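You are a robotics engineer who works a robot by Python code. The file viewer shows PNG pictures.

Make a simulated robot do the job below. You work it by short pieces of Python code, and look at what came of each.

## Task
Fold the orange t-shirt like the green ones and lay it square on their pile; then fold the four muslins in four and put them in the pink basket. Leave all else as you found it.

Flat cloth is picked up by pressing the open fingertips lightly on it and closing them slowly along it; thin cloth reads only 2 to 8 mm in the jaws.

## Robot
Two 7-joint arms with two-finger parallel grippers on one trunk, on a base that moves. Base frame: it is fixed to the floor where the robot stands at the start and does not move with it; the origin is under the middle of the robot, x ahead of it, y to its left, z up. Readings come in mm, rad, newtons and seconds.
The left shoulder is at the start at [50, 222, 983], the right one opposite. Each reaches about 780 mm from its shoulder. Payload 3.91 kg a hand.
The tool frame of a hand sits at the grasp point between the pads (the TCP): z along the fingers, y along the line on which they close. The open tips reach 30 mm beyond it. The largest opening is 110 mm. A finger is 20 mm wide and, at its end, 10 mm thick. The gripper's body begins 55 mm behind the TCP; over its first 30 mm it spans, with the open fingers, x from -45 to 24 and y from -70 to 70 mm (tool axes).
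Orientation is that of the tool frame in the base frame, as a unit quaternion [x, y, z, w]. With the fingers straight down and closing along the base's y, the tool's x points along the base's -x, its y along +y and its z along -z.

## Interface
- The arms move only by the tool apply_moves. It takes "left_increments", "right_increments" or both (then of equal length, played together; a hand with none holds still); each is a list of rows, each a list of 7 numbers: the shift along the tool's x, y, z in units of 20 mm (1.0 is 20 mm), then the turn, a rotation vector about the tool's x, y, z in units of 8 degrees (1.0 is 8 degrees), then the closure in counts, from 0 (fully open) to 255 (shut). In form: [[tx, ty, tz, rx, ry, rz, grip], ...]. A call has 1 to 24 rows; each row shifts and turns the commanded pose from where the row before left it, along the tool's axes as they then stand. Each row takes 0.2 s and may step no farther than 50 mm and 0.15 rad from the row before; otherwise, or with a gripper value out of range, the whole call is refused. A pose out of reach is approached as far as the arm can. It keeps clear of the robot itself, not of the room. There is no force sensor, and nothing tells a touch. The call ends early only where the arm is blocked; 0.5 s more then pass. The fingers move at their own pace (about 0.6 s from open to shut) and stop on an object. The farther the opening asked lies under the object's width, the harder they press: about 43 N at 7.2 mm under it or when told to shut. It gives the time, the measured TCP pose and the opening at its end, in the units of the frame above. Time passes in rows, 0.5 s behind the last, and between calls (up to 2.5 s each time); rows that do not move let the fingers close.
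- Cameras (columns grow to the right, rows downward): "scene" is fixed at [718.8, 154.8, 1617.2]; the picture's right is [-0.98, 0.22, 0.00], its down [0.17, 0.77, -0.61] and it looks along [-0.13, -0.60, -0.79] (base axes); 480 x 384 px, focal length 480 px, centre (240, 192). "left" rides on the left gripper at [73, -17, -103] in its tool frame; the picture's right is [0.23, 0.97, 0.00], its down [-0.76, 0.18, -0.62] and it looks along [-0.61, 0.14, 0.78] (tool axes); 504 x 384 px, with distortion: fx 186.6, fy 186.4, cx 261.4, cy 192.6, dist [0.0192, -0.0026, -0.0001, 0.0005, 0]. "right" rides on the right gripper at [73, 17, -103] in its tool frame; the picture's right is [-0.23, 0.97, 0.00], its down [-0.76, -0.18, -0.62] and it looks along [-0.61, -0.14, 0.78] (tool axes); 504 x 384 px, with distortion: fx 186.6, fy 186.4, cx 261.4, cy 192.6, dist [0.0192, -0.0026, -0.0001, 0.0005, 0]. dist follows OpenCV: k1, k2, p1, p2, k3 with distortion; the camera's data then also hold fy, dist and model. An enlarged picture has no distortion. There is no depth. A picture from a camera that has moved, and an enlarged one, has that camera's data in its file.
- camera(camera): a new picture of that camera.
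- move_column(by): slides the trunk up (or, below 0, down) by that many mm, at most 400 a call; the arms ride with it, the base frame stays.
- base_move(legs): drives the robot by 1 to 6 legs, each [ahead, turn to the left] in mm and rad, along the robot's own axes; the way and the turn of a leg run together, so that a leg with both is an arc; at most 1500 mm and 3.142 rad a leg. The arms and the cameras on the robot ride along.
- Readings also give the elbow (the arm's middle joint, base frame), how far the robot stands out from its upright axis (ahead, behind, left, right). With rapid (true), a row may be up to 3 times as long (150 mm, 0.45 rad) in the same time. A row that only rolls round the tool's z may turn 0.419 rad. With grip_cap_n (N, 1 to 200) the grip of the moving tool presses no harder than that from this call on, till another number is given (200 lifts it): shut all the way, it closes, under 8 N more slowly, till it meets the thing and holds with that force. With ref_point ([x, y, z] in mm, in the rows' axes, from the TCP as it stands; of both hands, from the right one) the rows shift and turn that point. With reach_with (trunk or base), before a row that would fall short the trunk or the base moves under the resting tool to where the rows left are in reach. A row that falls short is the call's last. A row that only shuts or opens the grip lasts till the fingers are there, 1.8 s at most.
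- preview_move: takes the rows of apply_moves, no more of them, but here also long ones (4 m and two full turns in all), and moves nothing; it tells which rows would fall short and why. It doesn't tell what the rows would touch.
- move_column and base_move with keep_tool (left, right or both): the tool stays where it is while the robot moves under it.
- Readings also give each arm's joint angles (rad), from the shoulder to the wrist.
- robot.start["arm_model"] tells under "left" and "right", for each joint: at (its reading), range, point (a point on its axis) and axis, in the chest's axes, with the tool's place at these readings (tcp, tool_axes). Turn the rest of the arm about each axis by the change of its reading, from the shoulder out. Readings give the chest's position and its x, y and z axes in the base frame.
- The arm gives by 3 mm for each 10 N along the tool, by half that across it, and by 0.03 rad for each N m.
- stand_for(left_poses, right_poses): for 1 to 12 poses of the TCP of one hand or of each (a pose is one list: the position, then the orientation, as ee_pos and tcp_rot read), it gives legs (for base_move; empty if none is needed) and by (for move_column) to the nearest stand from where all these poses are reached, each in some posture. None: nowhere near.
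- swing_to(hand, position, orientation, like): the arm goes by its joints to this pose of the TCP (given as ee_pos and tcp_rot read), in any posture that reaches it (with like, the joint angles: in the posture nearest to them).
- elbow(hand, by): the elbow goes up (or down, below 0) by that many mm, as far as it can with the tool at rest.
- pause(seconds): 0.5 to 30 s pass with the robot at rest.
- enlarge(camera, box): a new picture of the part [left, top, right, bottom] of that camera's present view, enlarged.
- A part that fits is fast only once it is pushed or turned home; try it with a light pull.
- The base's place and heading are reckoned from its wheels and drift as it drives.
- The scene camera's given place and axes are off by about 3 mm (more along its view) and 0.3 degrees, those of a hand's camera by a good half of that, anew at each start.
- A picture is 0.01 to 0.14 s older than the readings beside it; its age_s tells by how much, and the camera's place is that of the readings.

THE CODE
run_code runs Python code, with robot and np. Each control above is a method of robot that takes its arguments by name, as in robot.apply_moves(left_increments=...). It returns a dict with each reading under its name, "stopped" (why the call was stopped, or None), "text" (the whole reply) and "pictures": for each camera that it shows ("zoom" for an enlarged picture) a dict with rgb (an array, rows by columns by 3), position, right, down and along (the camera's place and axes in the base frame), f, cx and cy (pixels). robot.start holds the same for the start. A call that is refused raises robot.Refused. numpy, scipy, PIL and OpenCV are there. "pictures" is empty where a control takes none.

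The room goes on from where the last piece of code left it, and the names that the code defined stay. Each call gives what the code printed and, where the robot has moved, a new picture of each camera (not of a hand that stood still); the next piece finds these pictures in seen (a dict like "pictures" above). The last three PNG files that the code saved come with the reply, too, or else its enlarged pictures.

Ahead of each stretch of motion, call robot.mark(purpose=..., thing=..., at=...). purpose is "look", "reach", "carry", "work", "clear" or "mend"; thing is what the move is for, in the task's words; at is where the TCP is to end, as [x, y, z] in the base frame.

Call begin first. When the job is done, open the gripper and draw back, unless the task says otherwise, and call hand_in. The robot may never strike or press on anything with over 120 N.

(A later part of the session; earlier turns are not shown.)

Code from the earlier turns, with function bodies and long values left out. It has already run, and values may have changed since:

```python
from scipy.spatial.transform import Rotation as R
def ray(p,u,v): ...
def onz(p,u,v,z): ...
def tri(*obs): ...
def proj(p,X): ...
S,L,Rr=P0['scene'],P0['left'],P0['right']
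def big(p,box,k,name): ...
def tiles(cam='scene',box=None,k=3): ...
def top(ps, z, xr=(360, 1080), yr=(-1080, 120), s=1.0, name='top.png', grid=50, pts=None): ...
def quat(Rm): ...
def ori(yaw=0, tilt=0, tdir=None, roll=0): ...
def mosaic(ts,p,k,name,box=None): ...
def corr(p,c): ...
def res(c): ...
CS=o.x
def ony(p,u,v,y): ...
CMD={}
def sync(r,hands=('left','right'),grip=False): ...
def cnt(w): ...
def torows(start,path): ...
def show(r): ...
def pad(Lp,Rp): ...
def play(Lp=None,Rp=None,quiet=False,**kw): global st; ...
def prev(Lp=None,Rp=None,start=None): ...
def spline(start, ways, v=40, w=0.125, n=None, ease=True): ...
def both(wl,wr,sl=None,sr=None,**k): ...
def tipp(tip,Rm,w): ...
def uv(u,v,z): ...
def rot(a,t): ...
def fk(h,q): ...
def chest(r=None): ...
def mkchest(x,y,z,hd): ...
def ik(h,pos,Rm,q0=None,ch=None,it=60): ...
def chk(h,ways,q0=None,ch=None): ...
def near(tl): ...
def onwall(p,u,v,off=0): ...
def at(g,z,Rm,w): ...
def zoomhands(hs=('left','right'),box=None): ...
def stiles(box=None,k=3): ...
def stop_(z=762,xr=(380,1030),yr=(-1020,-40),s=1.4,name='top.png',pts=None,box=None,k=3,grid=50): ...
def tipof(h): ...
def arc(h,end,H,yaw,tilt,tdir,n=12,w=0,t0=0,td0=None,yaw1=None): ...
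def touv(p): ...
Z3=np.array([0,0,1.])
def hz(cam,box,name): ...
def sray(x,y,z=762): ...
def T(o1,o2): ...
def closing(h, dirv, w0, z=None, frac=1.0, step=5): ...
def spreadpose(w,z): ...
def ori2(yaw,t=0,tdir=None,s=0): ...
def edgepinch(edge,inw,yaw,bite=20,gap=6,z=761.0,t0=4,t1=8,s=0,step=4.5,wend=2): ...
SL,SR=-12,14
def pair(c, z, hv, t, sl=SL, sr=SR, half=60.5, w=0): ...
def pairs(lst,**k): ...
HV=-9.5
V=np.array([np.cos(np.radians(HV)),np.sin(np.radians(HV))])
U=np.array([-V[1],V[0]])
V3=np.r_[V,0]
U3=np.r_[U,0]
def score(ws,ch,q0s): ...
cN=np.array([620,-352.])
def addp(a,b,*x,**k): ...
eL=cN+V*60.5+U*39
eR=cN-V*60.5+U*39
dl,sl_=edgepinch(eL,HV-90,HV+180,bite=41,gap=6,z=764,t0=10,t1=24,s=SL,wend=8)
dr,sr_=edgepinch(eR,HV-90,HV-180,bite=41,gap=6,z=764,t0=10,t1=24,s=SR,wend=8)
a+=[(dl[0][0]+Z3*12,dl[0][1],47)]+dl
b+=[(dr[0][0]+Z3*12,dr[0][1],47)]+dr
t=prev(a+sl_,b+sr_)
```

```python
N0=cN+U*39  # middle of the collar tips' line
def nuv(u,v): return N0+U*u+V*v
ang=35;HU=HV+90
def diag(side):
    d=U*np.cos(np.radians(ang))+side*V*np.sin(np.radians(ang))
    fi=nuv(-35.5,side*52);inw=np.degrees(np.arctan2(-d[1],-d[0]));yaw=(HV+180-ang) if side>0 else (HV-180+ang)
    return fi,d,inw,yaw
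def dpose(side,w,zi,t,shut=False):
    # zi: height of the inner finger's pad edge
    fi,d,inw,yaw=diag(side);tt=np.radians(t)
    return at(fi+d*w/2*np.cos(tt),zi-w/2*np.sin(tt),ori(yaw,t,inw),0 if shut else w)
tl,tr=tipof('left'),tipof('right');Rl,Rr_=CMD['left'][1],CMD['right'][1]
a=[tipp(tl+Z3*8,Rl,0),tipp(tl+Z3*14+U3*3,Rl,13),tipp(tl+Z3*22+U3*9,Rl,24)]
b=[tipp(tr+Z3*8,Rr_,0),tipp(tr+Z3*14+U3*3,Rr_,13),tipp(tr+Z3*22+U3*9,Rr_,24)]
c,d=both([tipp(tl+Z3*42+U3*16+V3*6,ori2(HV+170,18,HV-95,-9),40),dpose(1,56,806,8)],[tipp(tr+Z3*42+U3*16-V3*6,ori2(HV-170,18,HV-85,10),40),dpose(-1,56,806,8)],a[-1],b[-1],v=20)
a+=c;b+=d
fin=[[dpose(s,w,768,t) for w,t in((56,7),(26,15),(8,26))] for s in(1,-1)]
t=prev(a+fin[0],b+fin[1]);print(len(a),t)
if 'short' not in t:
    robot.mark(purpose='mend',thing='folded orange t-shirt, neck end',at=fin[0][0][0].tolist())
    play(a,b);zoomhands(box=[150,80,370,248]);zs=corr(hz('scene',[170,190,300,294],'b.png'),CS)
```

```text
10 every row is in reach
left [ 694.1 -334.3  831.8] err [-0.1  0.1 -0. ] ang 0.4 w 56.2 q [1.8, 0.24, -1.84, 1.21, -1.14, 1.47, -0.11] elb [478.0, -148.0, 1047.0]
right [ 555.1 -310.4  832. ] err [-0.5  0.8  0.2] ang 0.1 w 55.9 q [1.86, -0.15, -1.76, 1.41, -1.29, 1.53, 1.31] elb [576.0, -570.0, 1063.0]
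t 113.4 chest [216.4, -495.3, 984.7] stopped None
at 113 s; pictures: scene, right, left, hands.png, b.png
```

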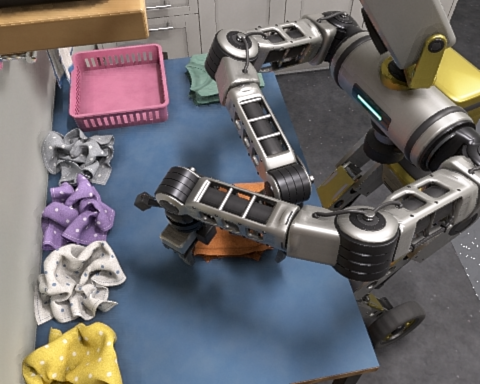

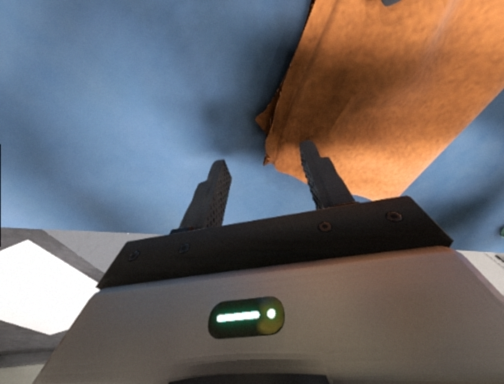

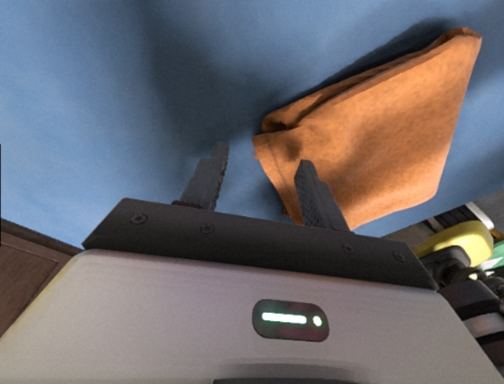

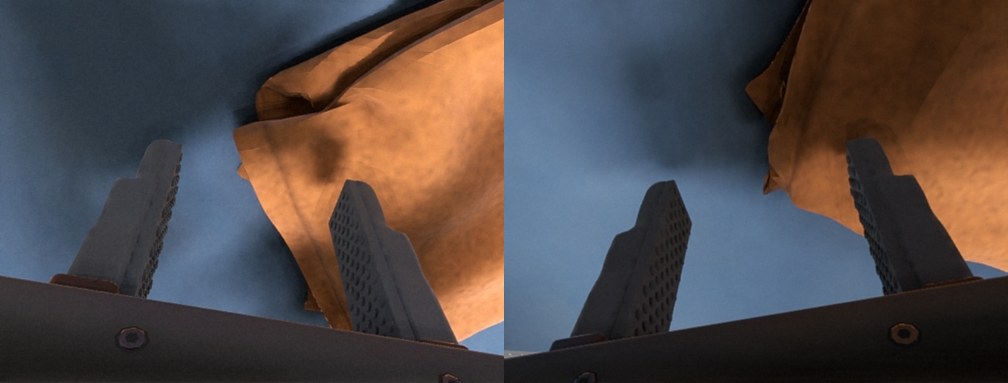

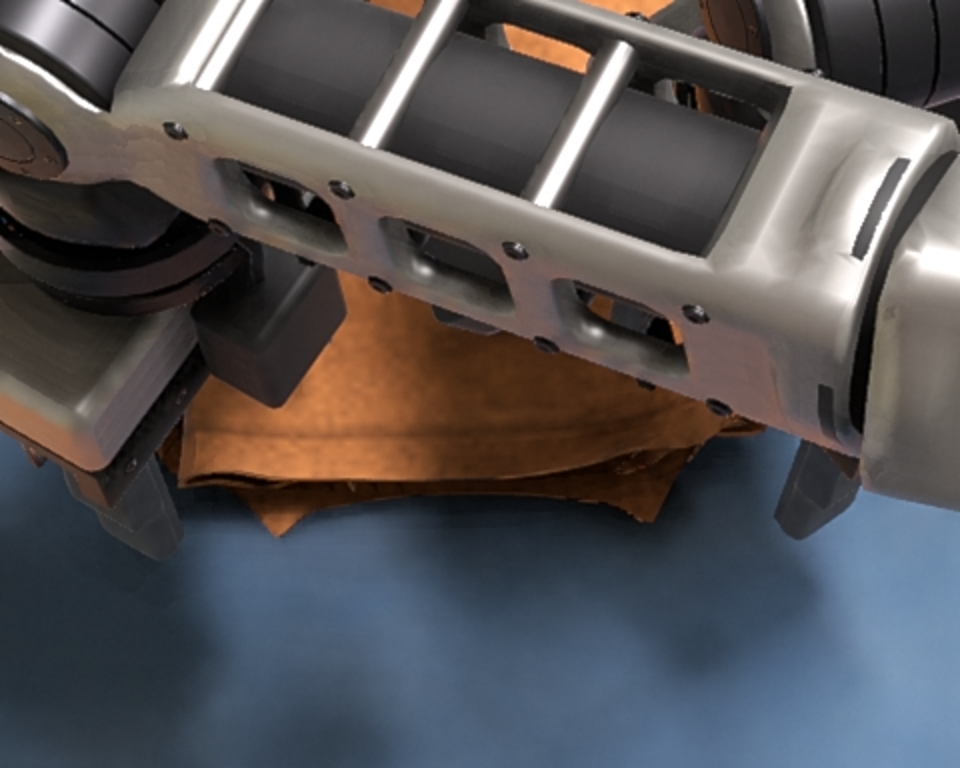

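```python
a=[dpose(1,56,z,t) for z,t in((796,7),(784,6),(774,5),(768,4),(766,4))];b=[dpose(-1,56,z,t) for z,t in((796,7),(784,6),(774,5),(768,4),(766,4))]
play(a,b);zoomhands()
```

```text
left [ 692.9 -336.   796.1] err [-0.  -0.3  2.1] ang 0.1 w 56.3 q [1.77, 0.23, -1.88, 1.27, -1.23, 1.38, -0.05] elb [480.0, -149.0, 1036.0]
right [ 555.7 -312.8  795.3] err [-0.7  0.1  1.3] ang 0.1 w 55.9 q [1.78, -0.1, -1.79, 1.47, -1.35, 1.42, 1.33] elb [586.0, -581.0, 1042.0]
t 114.7 chest [216.0, -495.4, 984.9] stopped None
at 115 s; pictures: scene, right, left, hands.png
```

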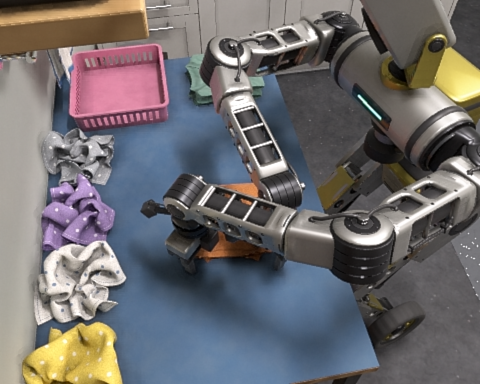

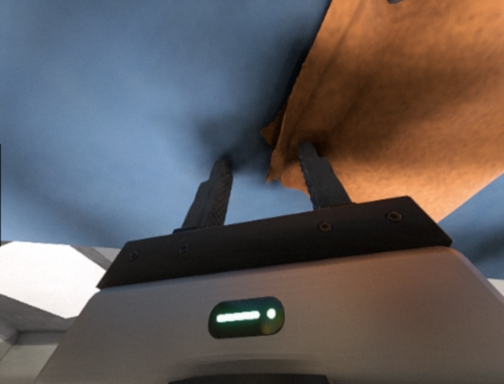

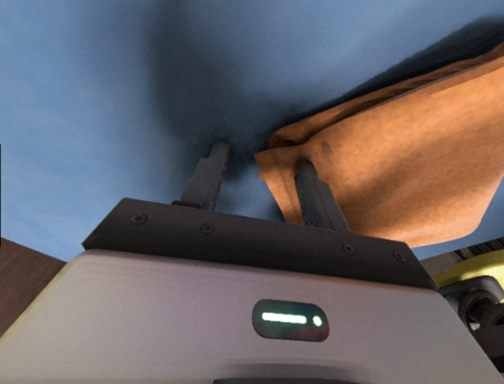

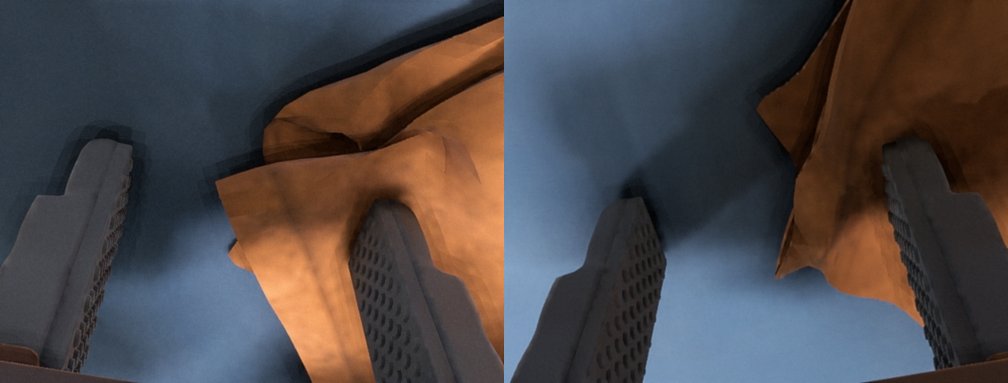

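```python
def sweep(side,zi,zo=758.8):
    out=[]
    for w in (52,46,41,36,32,28,24,20,16,12):
        t=min(28,np.degrees(np.arcsin((zi-zo)/(w+4))));out.append(dpose(side,w,zi,t))
    out+=[dpose(side,8,zi,28,True)]*2
    return out
a,b=sweep(1,767.4),sweep(-1,766.7)
t=prev(a,b);print(t)
if 'short' not in t:
    robot.mark(purpose='work',thing='folded orange t-shirt, grip the neck end',at=a[-1][0].tolist())
    play(a,b);zoomhands()
```

```text
every row is in reach
left [ 684.3 -343.3  793.5] err [0.1 1.3 1.5] ang 0.3 w 4.3 q [1.61, 0.21, -1.76, 0.98, -0.97, 1.58, -0.28] elb [488.0, -156.0, 994.0]
right [ 560.8 -322.8  792.8] err [-0.9  1.3  1.5] ang 0.2 w 4.2 q [1.82, -0.36, -1.93, 1.23, -1.32, 1.72, 1.3] elb [547.1, -517.0, 1045.0]
t 117.2 chest [216.0, -495.3, 984.6] stopped None
at 117 s; pictures: scene, right, left, hands.png
```

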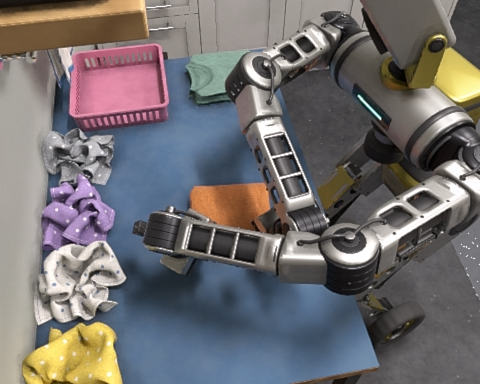

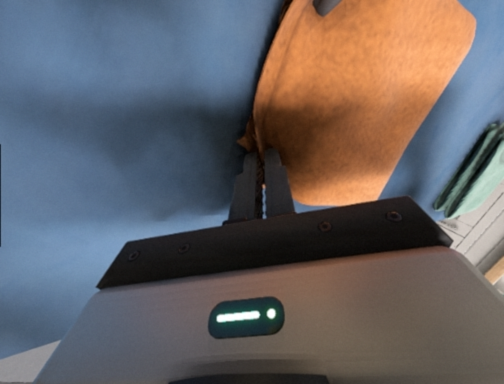

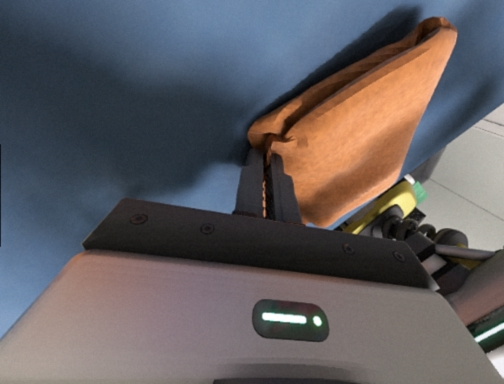

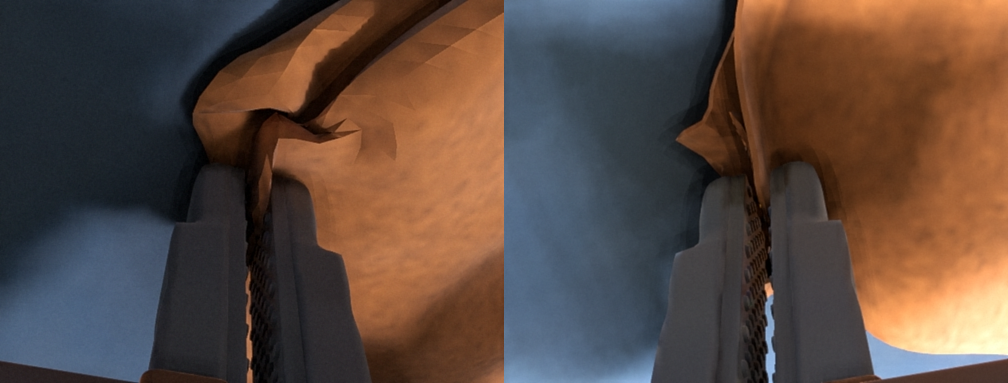

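```python
tl,tr=tipof('left'),tipof('right')
Rl=ori(diag(1)[3],22,diag(1)[2]);Rr_=ori(diag(-1)[3],22,diag(-1)[2])
a,b=both([tipp(tl+Z3*45-U3*8+V3*3,Rl,0)],[tipp(tr+Z3*45-U3*8-V3*3,Rr_,0)],v=15)
robot.mark(purpose='carry',thing='folded orange t-shirt',at=a[-1][0].tolist())
play(a,b);zoomhands(box=[170,50,410,233]);zs=corr(hz('scene',[160,190,310,310],'b.png'),CS)
```

```text
left [ 683.6 -355.1  838.6] err [-0.3 -0.1  0.3] ang 0.1 w 4.2 q [1.74, 0.2, -1.78, 1.07, -0.96, 1.57, -0.19] elb [485.0, -158.0, 1030.0]
right [ 558.6 -333.8  837.9] err [-0.1  0.2  0.3] ang 0.3 w 4.2 q [1.91, -0.23, -1.82, 1.36, -1.27, 1.71, 1.31] elb [561.0, -550.0, 1073.0]
t 118.6 chest [216.4, -495.3, 984.3] stopped None
at 119 s; pictures: scene, right, left, hands.png, b.png
```

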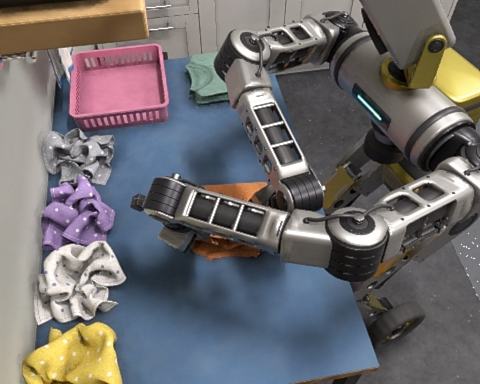

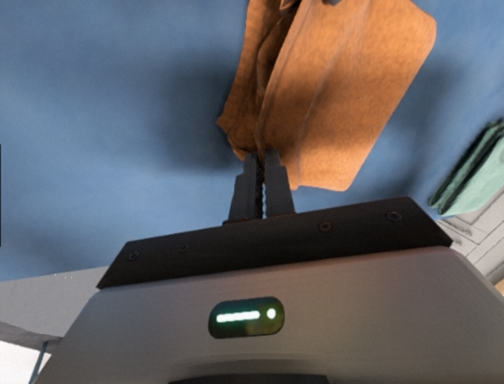

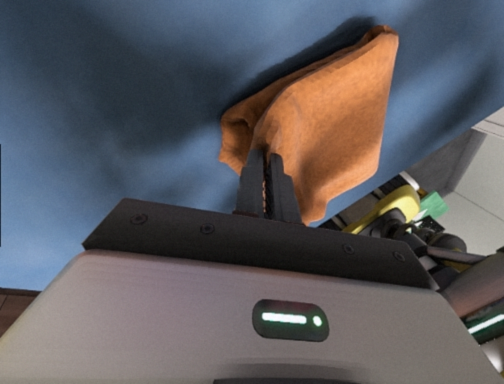

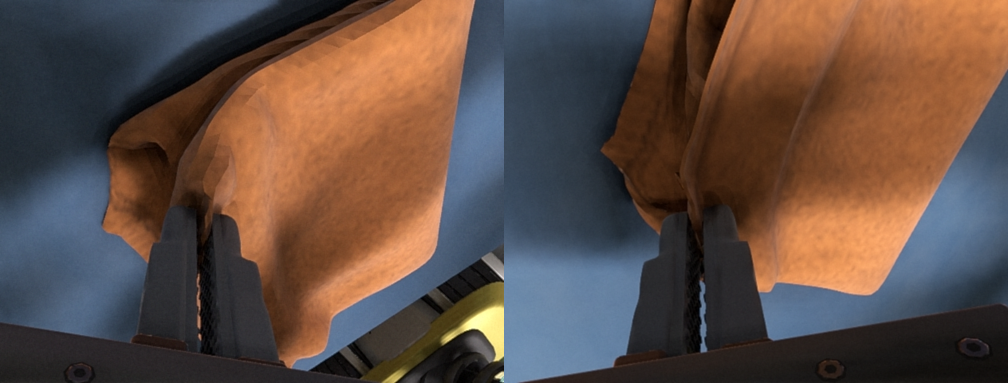

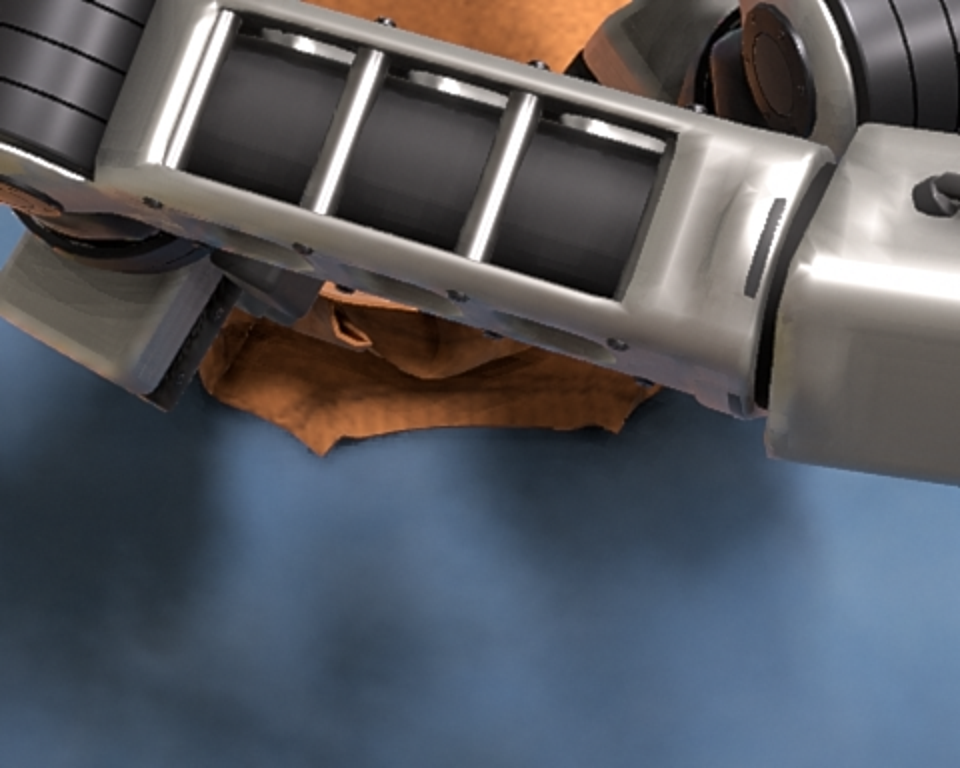

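```python
gp=[nuv(u,v) for u in (0,-20,-40,-60,-80) for v in (-80,-60,60,80)]
_=top(tiles('left',box=[180,0,430,230],k=3),768,xr=(500,740),yr=(-540,-270),s=3,name='b.png',pts=gp)
_=top(tiles('right',box=[180,0,450,210],k=3),768,xr=(500,740),yr=(-540,-270),s=3,name='c.png',pts=gp)
_=stop_(z=765,xr=(500,740),yr=(-540,-270),s=3,name='a.png',box=[170,170,290,270],k=4,pts=gp)
```

```text
at 119 s; pictures: b.png, c.png, a.png
```

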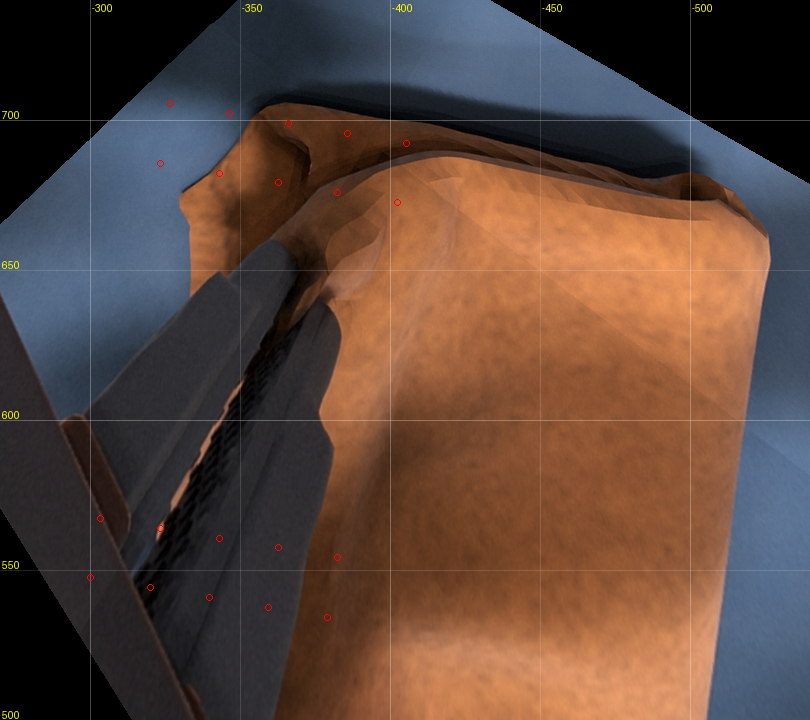

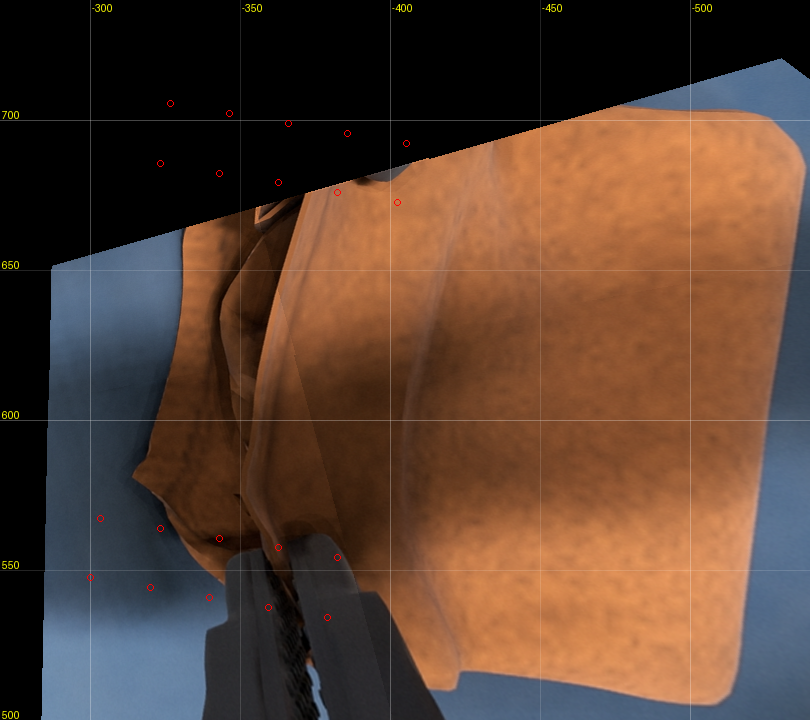

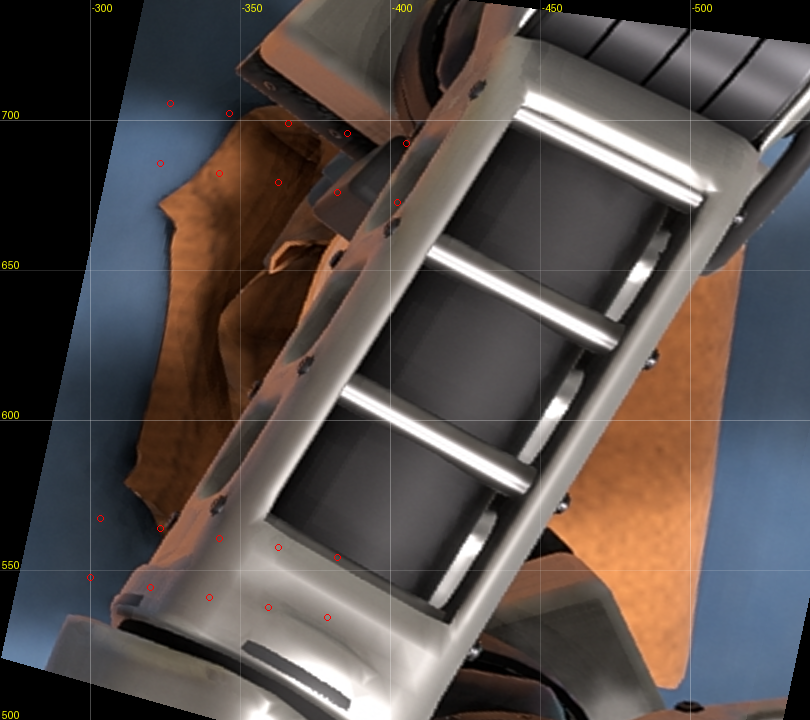

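```python
tl,tr=tipof('left'),tipof('right');Rl,Rr_=CMD['left'][1],CMD['right'][1]
dL,dR=np.r_[diag(1)[1],0],np.r_[diag(-1)[1],0]
tl=tl+U3*4-Z3*32;tr=tr+U3*4-Z3*32
a,b=both([tipp(tl,Rl,0)],[tipp(tr,Rr_,0)],v=15)
a+=[tipp(tl+Z3*3+dL*4,Rl,14),tipp(tl+Z3*11+dL*11,Rl,26)];b+=[tipp(tr+Z3*3+dR*4,Rr_,14),tipp(tr+Z3*11+dR*11,Rr_,26)]
N0=np.array([627.5,-321.5]);ang=50
def diag(side):
    d=U*np.cos(np.radians(ang))+side*V*np.sin(np.radians(ang))
    fi=nuv(-58,54 if side>0 else -50);inw=np.degrees(np.arctan2(-d[1],-d[0]));yaw=(HV+180-ang) if side>0 else (HV-180+ang)
    return fi,d,inw,yaw
c,d=both([tipp(tl+Z3*34+dL*24,ori(HV+180-40,15,diag(1)[2]),45),dpose(1,58,812,7)],[tipp(tr+Z3*34+dR*24,ori(HV-180+40,15,diag(-1)[2]),45),dpose(-1,58,812,7)],a[-1],b[-1],v=20)
a+=c;b+=d
fin=[[dpose(s,w,769,t) for w,t in((58,5),(26,15),(8,26))] for s in(1,-1)]
t=prev(a+fin[0],b+fin[1]);print(len(a),t)
if 'short' not in t:
    robot.mark(purpose='mend',thing='folded orange t-shirt, neck end',at=fin[0][0][0].tolist())
    zz=((800,7),(787,6),(776,5),(770,5),(768,5))
    play(a+[dpose(1,58,z,t) for z,t in zz],b+[dpose(-1,58,z,t) for z,t in zz]);zoomhands(box=[170,80,350,217])
```

```text
11 every row is in reach
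left [ 698.1 -371.   797.1] err [-0.2  0.6  1.7] ang 0.4 w 58.3 q [1.74, 0.12, -1.85, 1.17, -1.22, 1.43, -0.3] elb [493.0, -180.0, 1029.0]
right [ 547.6 -346.5  795.9] err [-0.6 -0.   0.5] ang 0.4 w 58.1 q [1.79, -0.0, -1.78, 1.65, -1.4, 1.43, 1.15] elb [596.0, -609.0, 1045.0]
t 122.5 chest [216.1, -495.3, 984.4] stopped None
at 123 s; pictures: scene, right, left, hands.png
```

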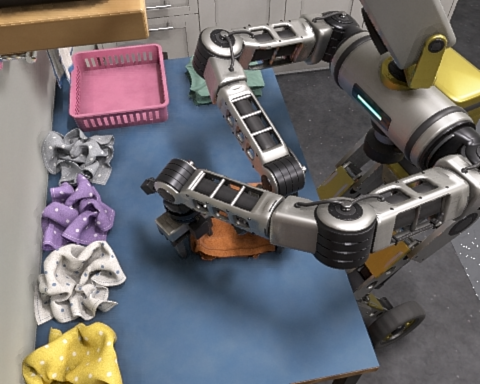

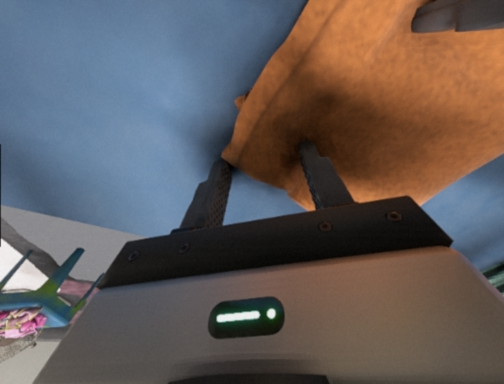

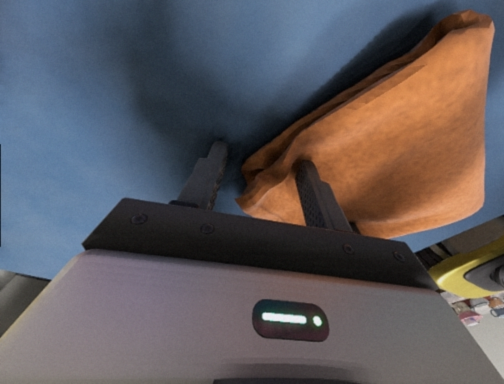

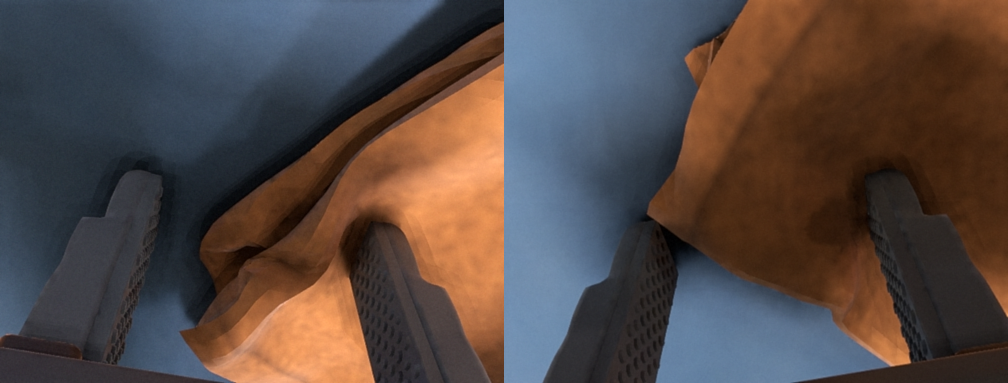

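```python
def sweep(side,zc_,ws,ze=761.8,press=2.2,cap=28):
    out=[]
    for w in ws:
        t=min(cap,np.degrees(np.arcsin(min(1,(zc_-ze)/w))));out.append(dpose(side,w,zc_-press,t))
    out+=[dpose(side,9,zc_-press+0.7,cap,True)]*2
    return out
ws=(53,48,43,38,33,29,25,21,17,13)
a,b=sweep(1,769.7,ws),sweep(-1,768.0,ws)
t=prev(a,b);print(t)
if 'short' not in t:
    robot.mark(purpose='work',thing='folded orange t-shirt, grip the neck end',at=a[-1][0].tolist())
    play(a,b);zoomhands()
```

```text
every row is in reach
left [ 687.4 -377.   794.7] err [0.7 1.5 2.1] ang 0.5 w 8.1 q [1.67, 0.0, -1.92, 0.79, -0.83, 1.65, -0.56] elb [504.0, -213.0, 1007.0]
right [ 554.9 -354.4  793.1] err [-2.   2.3  2.2] ang 0.2 w 7.2 q [1.86, -0.23, -1.91, 1.53, -1.43, 1.65, 1.21] elb [565.0, -550.0, 1061.0]
t 125.7 chest [215.9, -495.1, 984.4] stopped None
at 126 s; pictures: scene, right, left, hands.png
```

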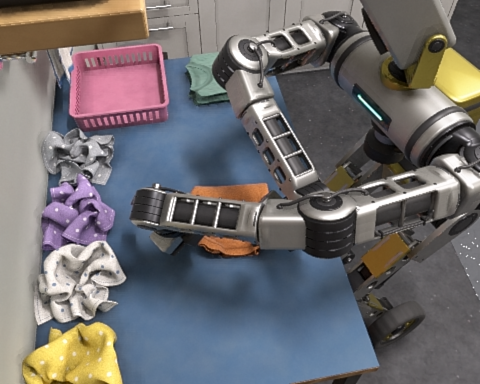

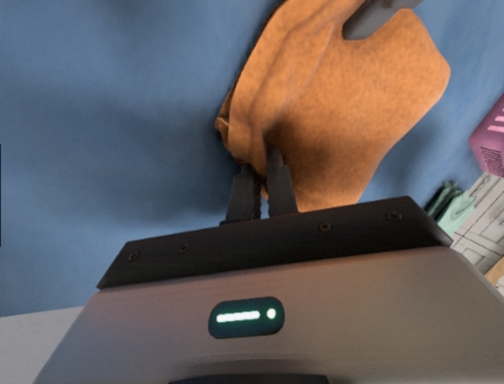

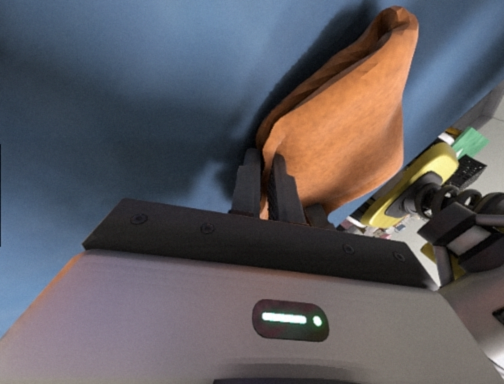

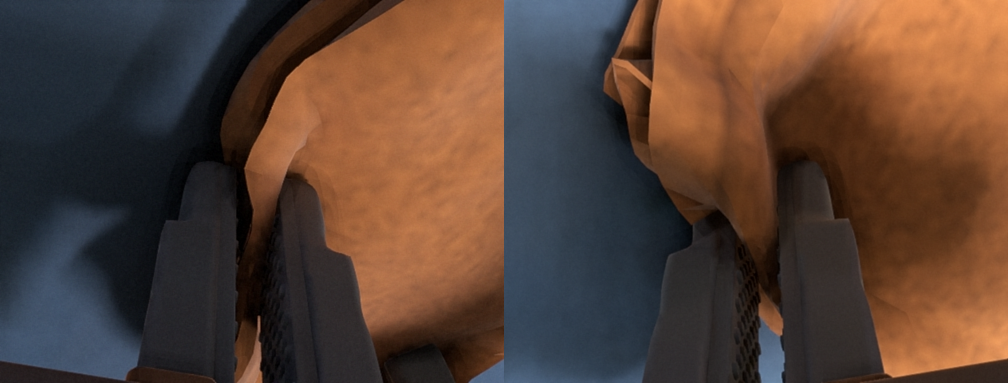

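```python
tl,tr=tipof('left'),tipof('right');c0=(tl+tr)[:2]/2;HALF=np.linalg.norm((tl-tr)[:2])/2;print(c0,HALF)
def pair2(c,z,hv,dgl,dgr,lean,t=0,half=None,w=0,leanr=None):
    # dg>0: closing lines converge toward -(hv+90); lean: fingers point toward the middle; t: lean toward hv+90
    half=half or HALF;d=np.array([np.cos(np.radians(hv)),np.sin(np.radians(hv))]);c=np.array(c,float);out=[]
    for side,dg,ln in((1,dgl,lean),(-1,dgr,lean if leanr is None else leanr)):
        vec=-side*d*ln+np.array([-d[1],d[0]])*t
        out.append(at(c+side*d*half,z,ori(hv+side*(180-dg),np.linalg.norm(vec),np.degrees(np.arctan2(vec[1],vec[0]))),w))
    return out
def pairs2(lst,**k):
    ws=[pair2(*x) for x in lst];return both([w[0] for w in ws],[w[1] for w in ws],**k)
a,b=pairs2([(c0-U*6,800,HV,46,46,22,-14),(c0-U*45,865,HV,30,30,22,-6),(c0-U*95,915,HV,14,14,22,0),(c0-U*115,975,HV+5,8,8,22,0)],v=28)
t=prev(a,b);print(len(a),t)
if 'short' not in t:
    robot.mark(purpose='carry',thing='folded orange t-shirt',at=a[-1][0].tolist())
    play(a,b);zoomhands(box=[150,40,410,238]);zs=corr(hz('scene',[150,90,330,234],'b.png'),CS)
```

```text
[ 620.3 -376.5] 55.04369693683687
11 left hand would fall short: row 8, 9, 10, 11 (row 8: joint 2, 6 at its end (1 is at the shoulder); short by 13.0 mm and 0.052 rad; no clear posture reaches the last pose from here; it does with the tool turned by [-0.105, -0.506, 0.035] rad about the base axes; with reach_with the robot looks for a place from which the rows are in reach)
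at 126 s; pictures: scene
```

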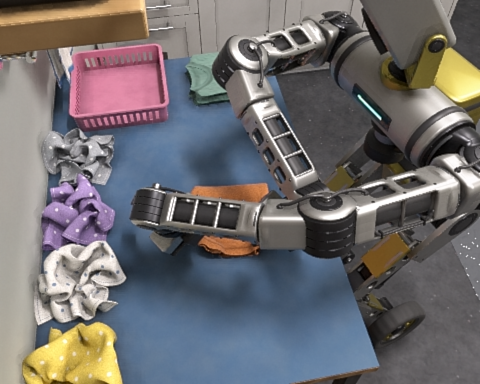

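```python
a,b=pairs2([(c0-U*6,800,HV,46,46,18,-16,None,0,20),(c0-U*45,862,HV,32,32,10,-8,None,0,20),(c0-U*92-V*5,912,HV+3,18,18,6,0,None,0,24),(c0-U*105-V*25,955,HV+28,12,12,8,0,None,0,22)],v=28)
t=prev(a,b);print(len(a),t)
if 'short' not in t:
    robot.mark(purpose='carry',thing='folded orange t-shirt',at=a[-1][0].tolist())
    play(a,b);zoomhands(box=[150,40,410,238]);zs=corr(hz('scene',[150,90,330,234],'b.png'),CS)
```

```text
13 every row is in reach
left [ 634.1 -456.2  985.2] err [-0.4  1.   0.5] ang 0.3 w 7.9 q [2.26, -0.08, -1.97, 1.12, -0.64, 1.6, 0.9] elb [447.0, -251.0, 1167.0]
right [ 515.6 -497.   982.7] err [ 0.1 -0.  -0.1] ang 0.2 w 7.0 q [2.24, 0.57, -1.44, 2.28, -1.21, 1.6, 1.45] elb [550.0, -789.0, 1149.0]
t 129.0 chest [216.4, -495.3, 984.4] stopped None
at 129 s; pictures: scene, right, left, hands.png, b.png
```

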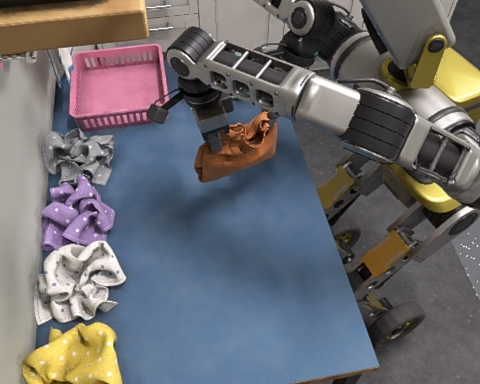

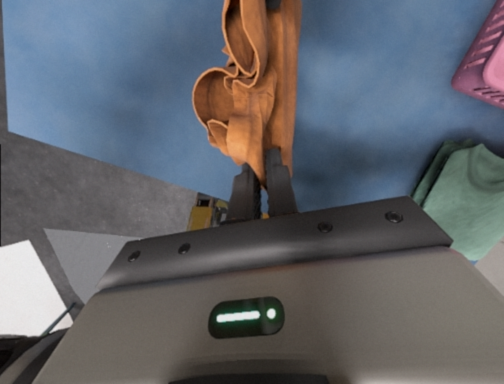

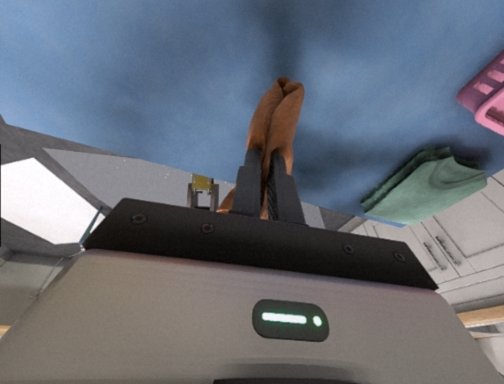

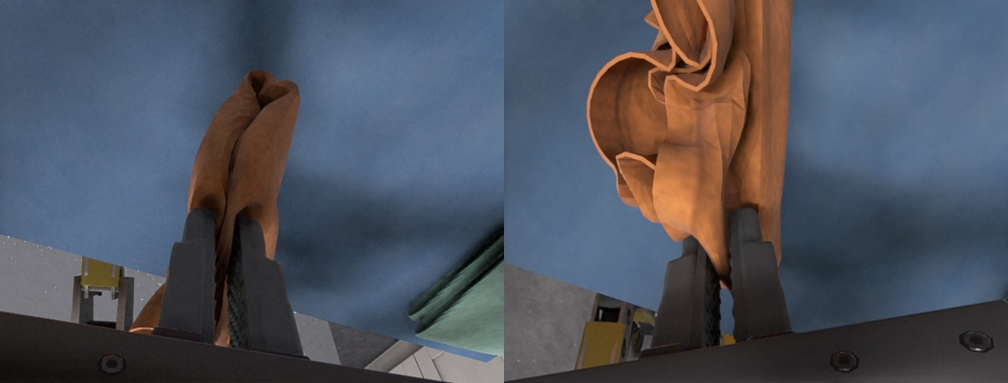

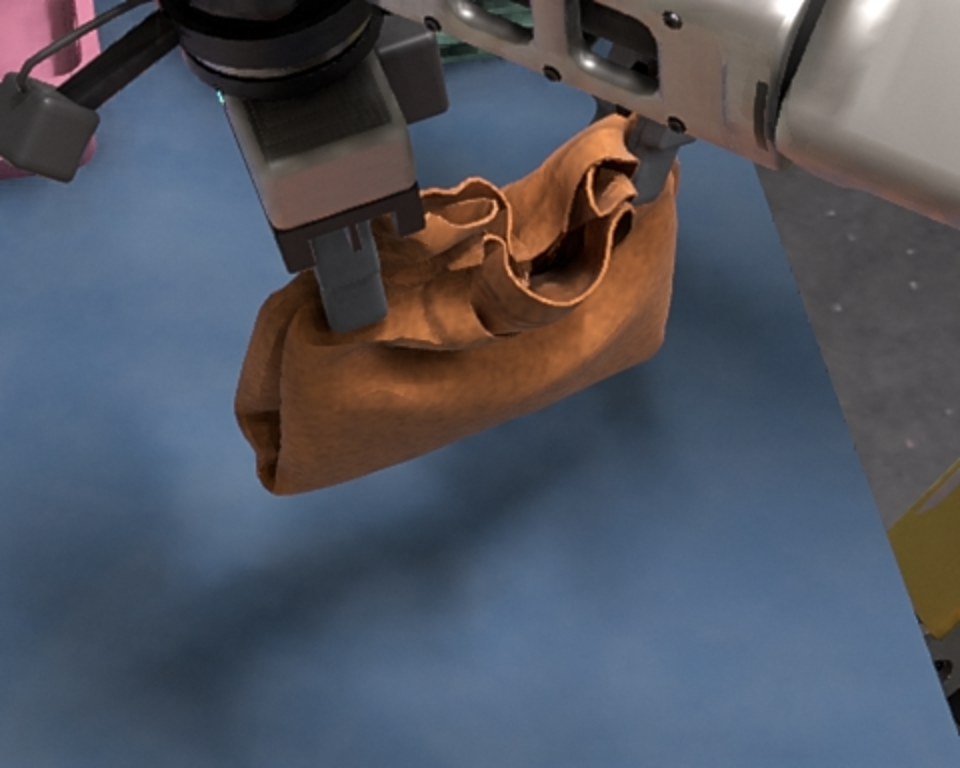

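```python
def placing(py=-870,px=0):
    return [pair2((468+px,py),952,90,5,5,14,-5),pair2((520+px,py),893,90,-8,-14,16,3),pair2((572+px,py),822,90,-16,-35,18,12),pair2((580+px,py),806,90,-18,-40,18,15),pair2((610+px,py),830,90,-18,-40,20,15)]
ws=placing()
qq=(np.array([1.8,0.1,-1.8,1,-1,1.5,2.4]),np.array([1.8,.5,-1.6,1.4,-1.3,1.5,0.]))
for x,y,z,hd in ((246,-677,984,-12),(246,-677,984,-22),(215,-677,984,-12),(215,-677,984,-22),(215,-720,984,-10),(215,-720,984,-20),(180,-700,984,-15),(180,-750,984,-5)): print(x,y,z,hd,score(ws,mkchest(x,y,z,hd),qq))
```

```text
246 -677 984 -12 l 0/q7:0.01 0/q7:0.12 0/q3:0.18 0/q3:0.16 0/q3:0.19 | r 0/q4:0.23 0/q4:0.38 0/q6:0.49 0/q6:0.49 0/q6:0.44
246 -677 984 -22 l 11/q1:0.01 0/q7:0.09 0/q3:0.05 0/q3:0.04 0/q3:0.06 | r 0/q4:0.35 0/q6:0.47 0/q6:0.51 0/q6:0.49 0/q6:0.44
215 -677 984 -12 l 0/q7:0.03 0/q7:0.13 0/q3:0.19 0/q3:0.19 0/q7:0.23 | r 0/q4:0.32 0/q6:0.43 0/q6:0.49 0/q6:0.48 0/q6:0.42
215 -677 984 -22 l 0/q7:0.01 0/q7:0.10 0/q3:0.06 0/q3:0.06 0/q3:0.11 | r 0/q6:0.39 0/q6:0.47 0/q6:0.49 0/q6:0.47 0/q6:0.40
215 -720 984 -10 l 0/q7:0.03 0/q7:0.13 0/q3:0.19 0/q3:0.18 0/q3:0.23 | r 0/q4:0.26 0/q4:0.43 0/q6:0.54 0/q6:0.53 0/q6:0.47
215 -720 984 -20 l 2/q1:0.01 0/q7:0.08 0/q3:0.05 0/q3:0.06 0/q3:0.12 | r 0/q4:0.39 0/q6:0.51 0/q6:0.54 0/q6:0.52 0/q6:0.45
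180 -700 984 -15 l 0/q7:0.03 0/q7:0.11 0/q3:0.17 0/q3:0.19 0/q7:0.21 | r 0/q6:0.39 0/q6:0.47 0/q6:0.49 0/q6:0.47 0/q6:0.41
180 -750 984 -5 l 0/q7:0.05 0/q7:0.14 0/q7:0.24 0/q7:0.25 0/q7:0.28 | r 0/q4:0.31 0/q4:0.48 0/q6:0.55 0/q6:0.53 0/q6:0.48
at 129 s; pictures: none, as the robot has not moved
```

```python
c,Cx=chest();hd=np.degrees(np.arctan2(Cx[1,0],Cx[0,0]));fw=Cx[:2,0];lf=Cx[:2,1]
a,b=pairs2([(c[:2]+fw*355-lf*40,968,hd+50,10,8,12,-5,57,0,18),(c[:2]+fw*335-lf*40,975,hd+85,10,6,16,-10,57,0,16)],v=30)
t=prev(a,b);print(len(a),t)
def simlegs(p,legs):
    x,y,h=p
    for d,tn in legs:
        if abs(tn)<1e-6: x+=d*np.cos(h);y+=d*np.sin(h)
        else: x+=d/tn*(np.sin(h+tn)-np.sin(h));y-=d/tn*(np.cos(h+tn)-np.cos(h))
        h+=tn;print(round(x),round(y),round(np.degrees(h)))
legs=[[-185,0.55],[0,-1.55],[195,0.65]]
simlegs((c[0],c[1],np.radians(hd)),legs)
if 'short' not in t:
    robot.mark(purpose='carry',thing='folded orange t-shirt to the green pile',at=[560,-770,1000])
    play(a,b,quiet=True)
    st=robot.base_move(legs=legs);sync(st);show(st);print(st['robot x, y, heading'])
```

```text
13 every row is in reach
58 -586 45
58 -586 -43
232 -666 -6
left [ 544.1 -713.6 1002.8] err [0. 0. 0.] ang 0.0 w 7.6 q [2.68, 0.45, -2.08, 1.98, -0.65, 1.03, 2.47] elb [461.0, -377.0, 1227.0]
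right [ 504.8 -838.1 1003.3] err [0. 0. 0.] ang 0.0 w 6.7 q [1.97, 0.79, -1.23, 2.14, -1.15, 1.63, -0.11] elb [367.0, -1131.0, 1076.0]
t 143.6 chest [210.9, -665.9, 984.2] stopped stopped in leg 3: the robot was blocked (the scanner: something stands in the base's way); the commanded pose is now the measured one
[212.0, -664.9, -0.218]
at 144 s; pictures: scene, right, left
```

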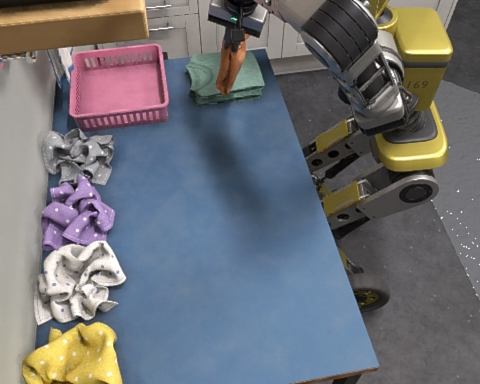

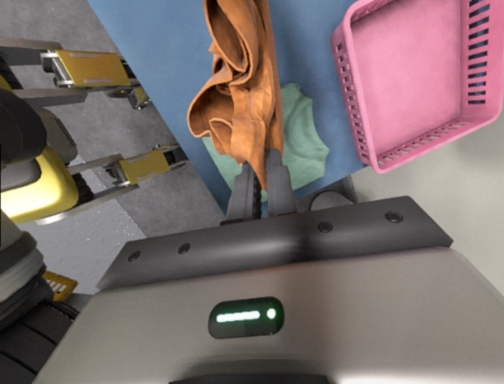

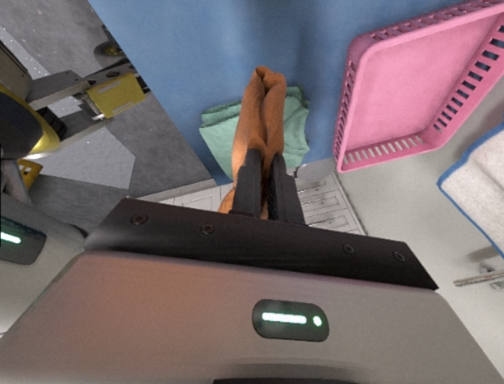

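```python
TLn=tiles('left',box=[0,0,504,230],k=3);TRn=tiles('right',box=[0,0,504,230],k=3);TSn=stiles(box=[40,20,340,200],k=3)
kw=dict(xr=(360,1000),yr=(-1040,-560),s=1.7)
A=top(TSn,760,name='a.png',**kw);B=top(TLn,760,name='b.png',**kw);C=top(TRn,760,name='c.png',**kw)
```

```text
at 144 s; pictures: a.png, b.png, c.png
```

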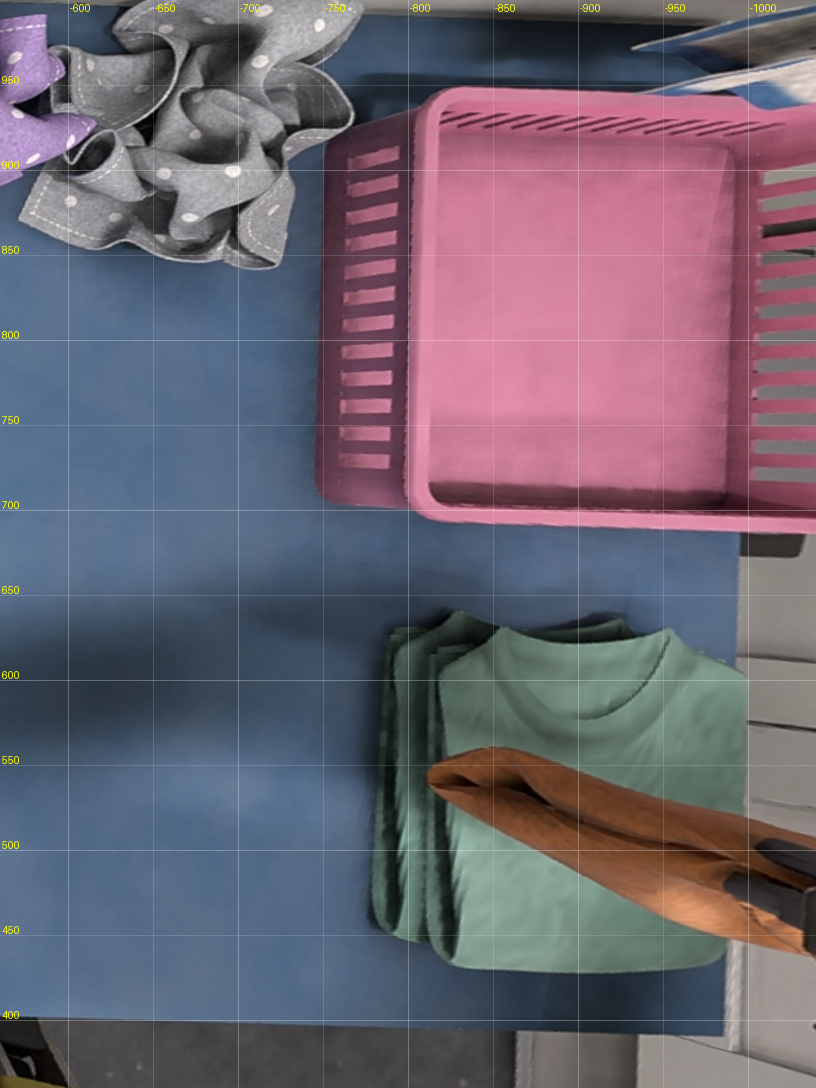

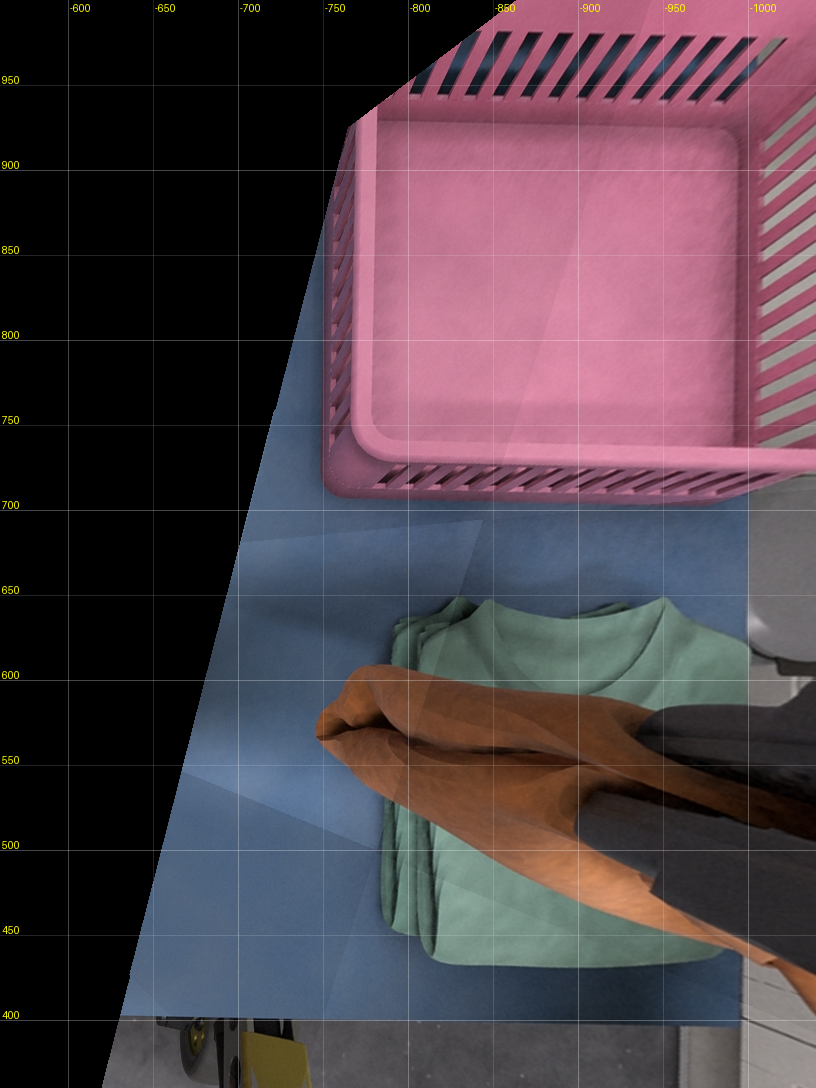

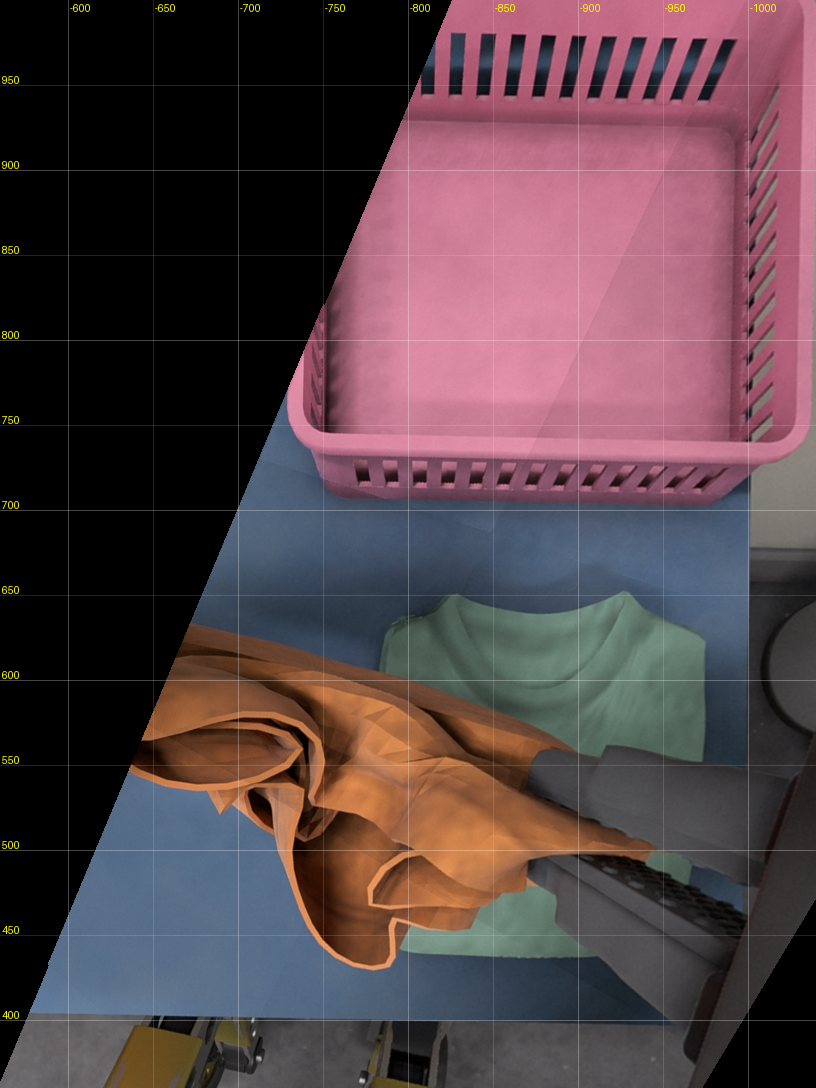

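```python
def shiftCS(CS,dx,dy,dth,piv):
    Rz=R.from_euler('z',dth,degrees=True);p=np.array(S['position'])+CS[3:6];piv=np.r_[piv,0]
    pn=Rz.apply(p-piv)+piv+np.array([dx,dy,0])
    return np.r_[(Rz*R.from_rotvec(CS[:3])).as_rotvec(),pn-np.array(S['position'])]
CS0=CS.copy();CS=shiftCS(CS0,4.5,-5,0.2,[550,-800]);Sc=corr(S,CS)
L8,R8=seen['left'],seen['right']
def pr_(p,x,y,z=760): q=proj(p,[x,y,z])[0];return (p,q[0],q[1])
print('tip l',tri(pr_(L8,648,-848),pr_(R8,651,-828)),'tip r',tri(pr_(L8,649,-950),pr_(R8,652,-928)),'sh r',tri(pr_(L8,620,-1001),pr_(R8,622,-975)))
print('basket rim',tri(pr_(L8,731,-785),pr_(R8,733,-745)))
kw=dict(xr=(400,680),yr=(-1010,-740),s=2.6)
B=top(TLn,789,name='b.png',**kw);C=top(TRn,789,name='c.png',**kw)
print('packet bottom',tri(pr_(L8,570,-746),(corr(S,CS),*proj(corr(S,CS0),[543,-811,760])[0])))
print(tipof('left'),tipof('right'))
```

```text
tip l (array([ 638.9, -825.2,  790.9]), [0.0, 0.0]) tip r (array([ 639.5, -916.4,  791.8]), [0.0, 0.0]) sh r (array([ 611.9, -957.9,  795. ]), [0.8, 0.8])
basket rim (array([ 697.7, -753.1,  818.6]), [0.8, 0.8])
packet bottom (array([ 566.1, -705.8,  857.1]), [0.9, 0.9])
[ 546.5 -722.9  974.4] [ 512.2 -831.8  974.9]
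at 144 s; pictures: b.png, c.png
```

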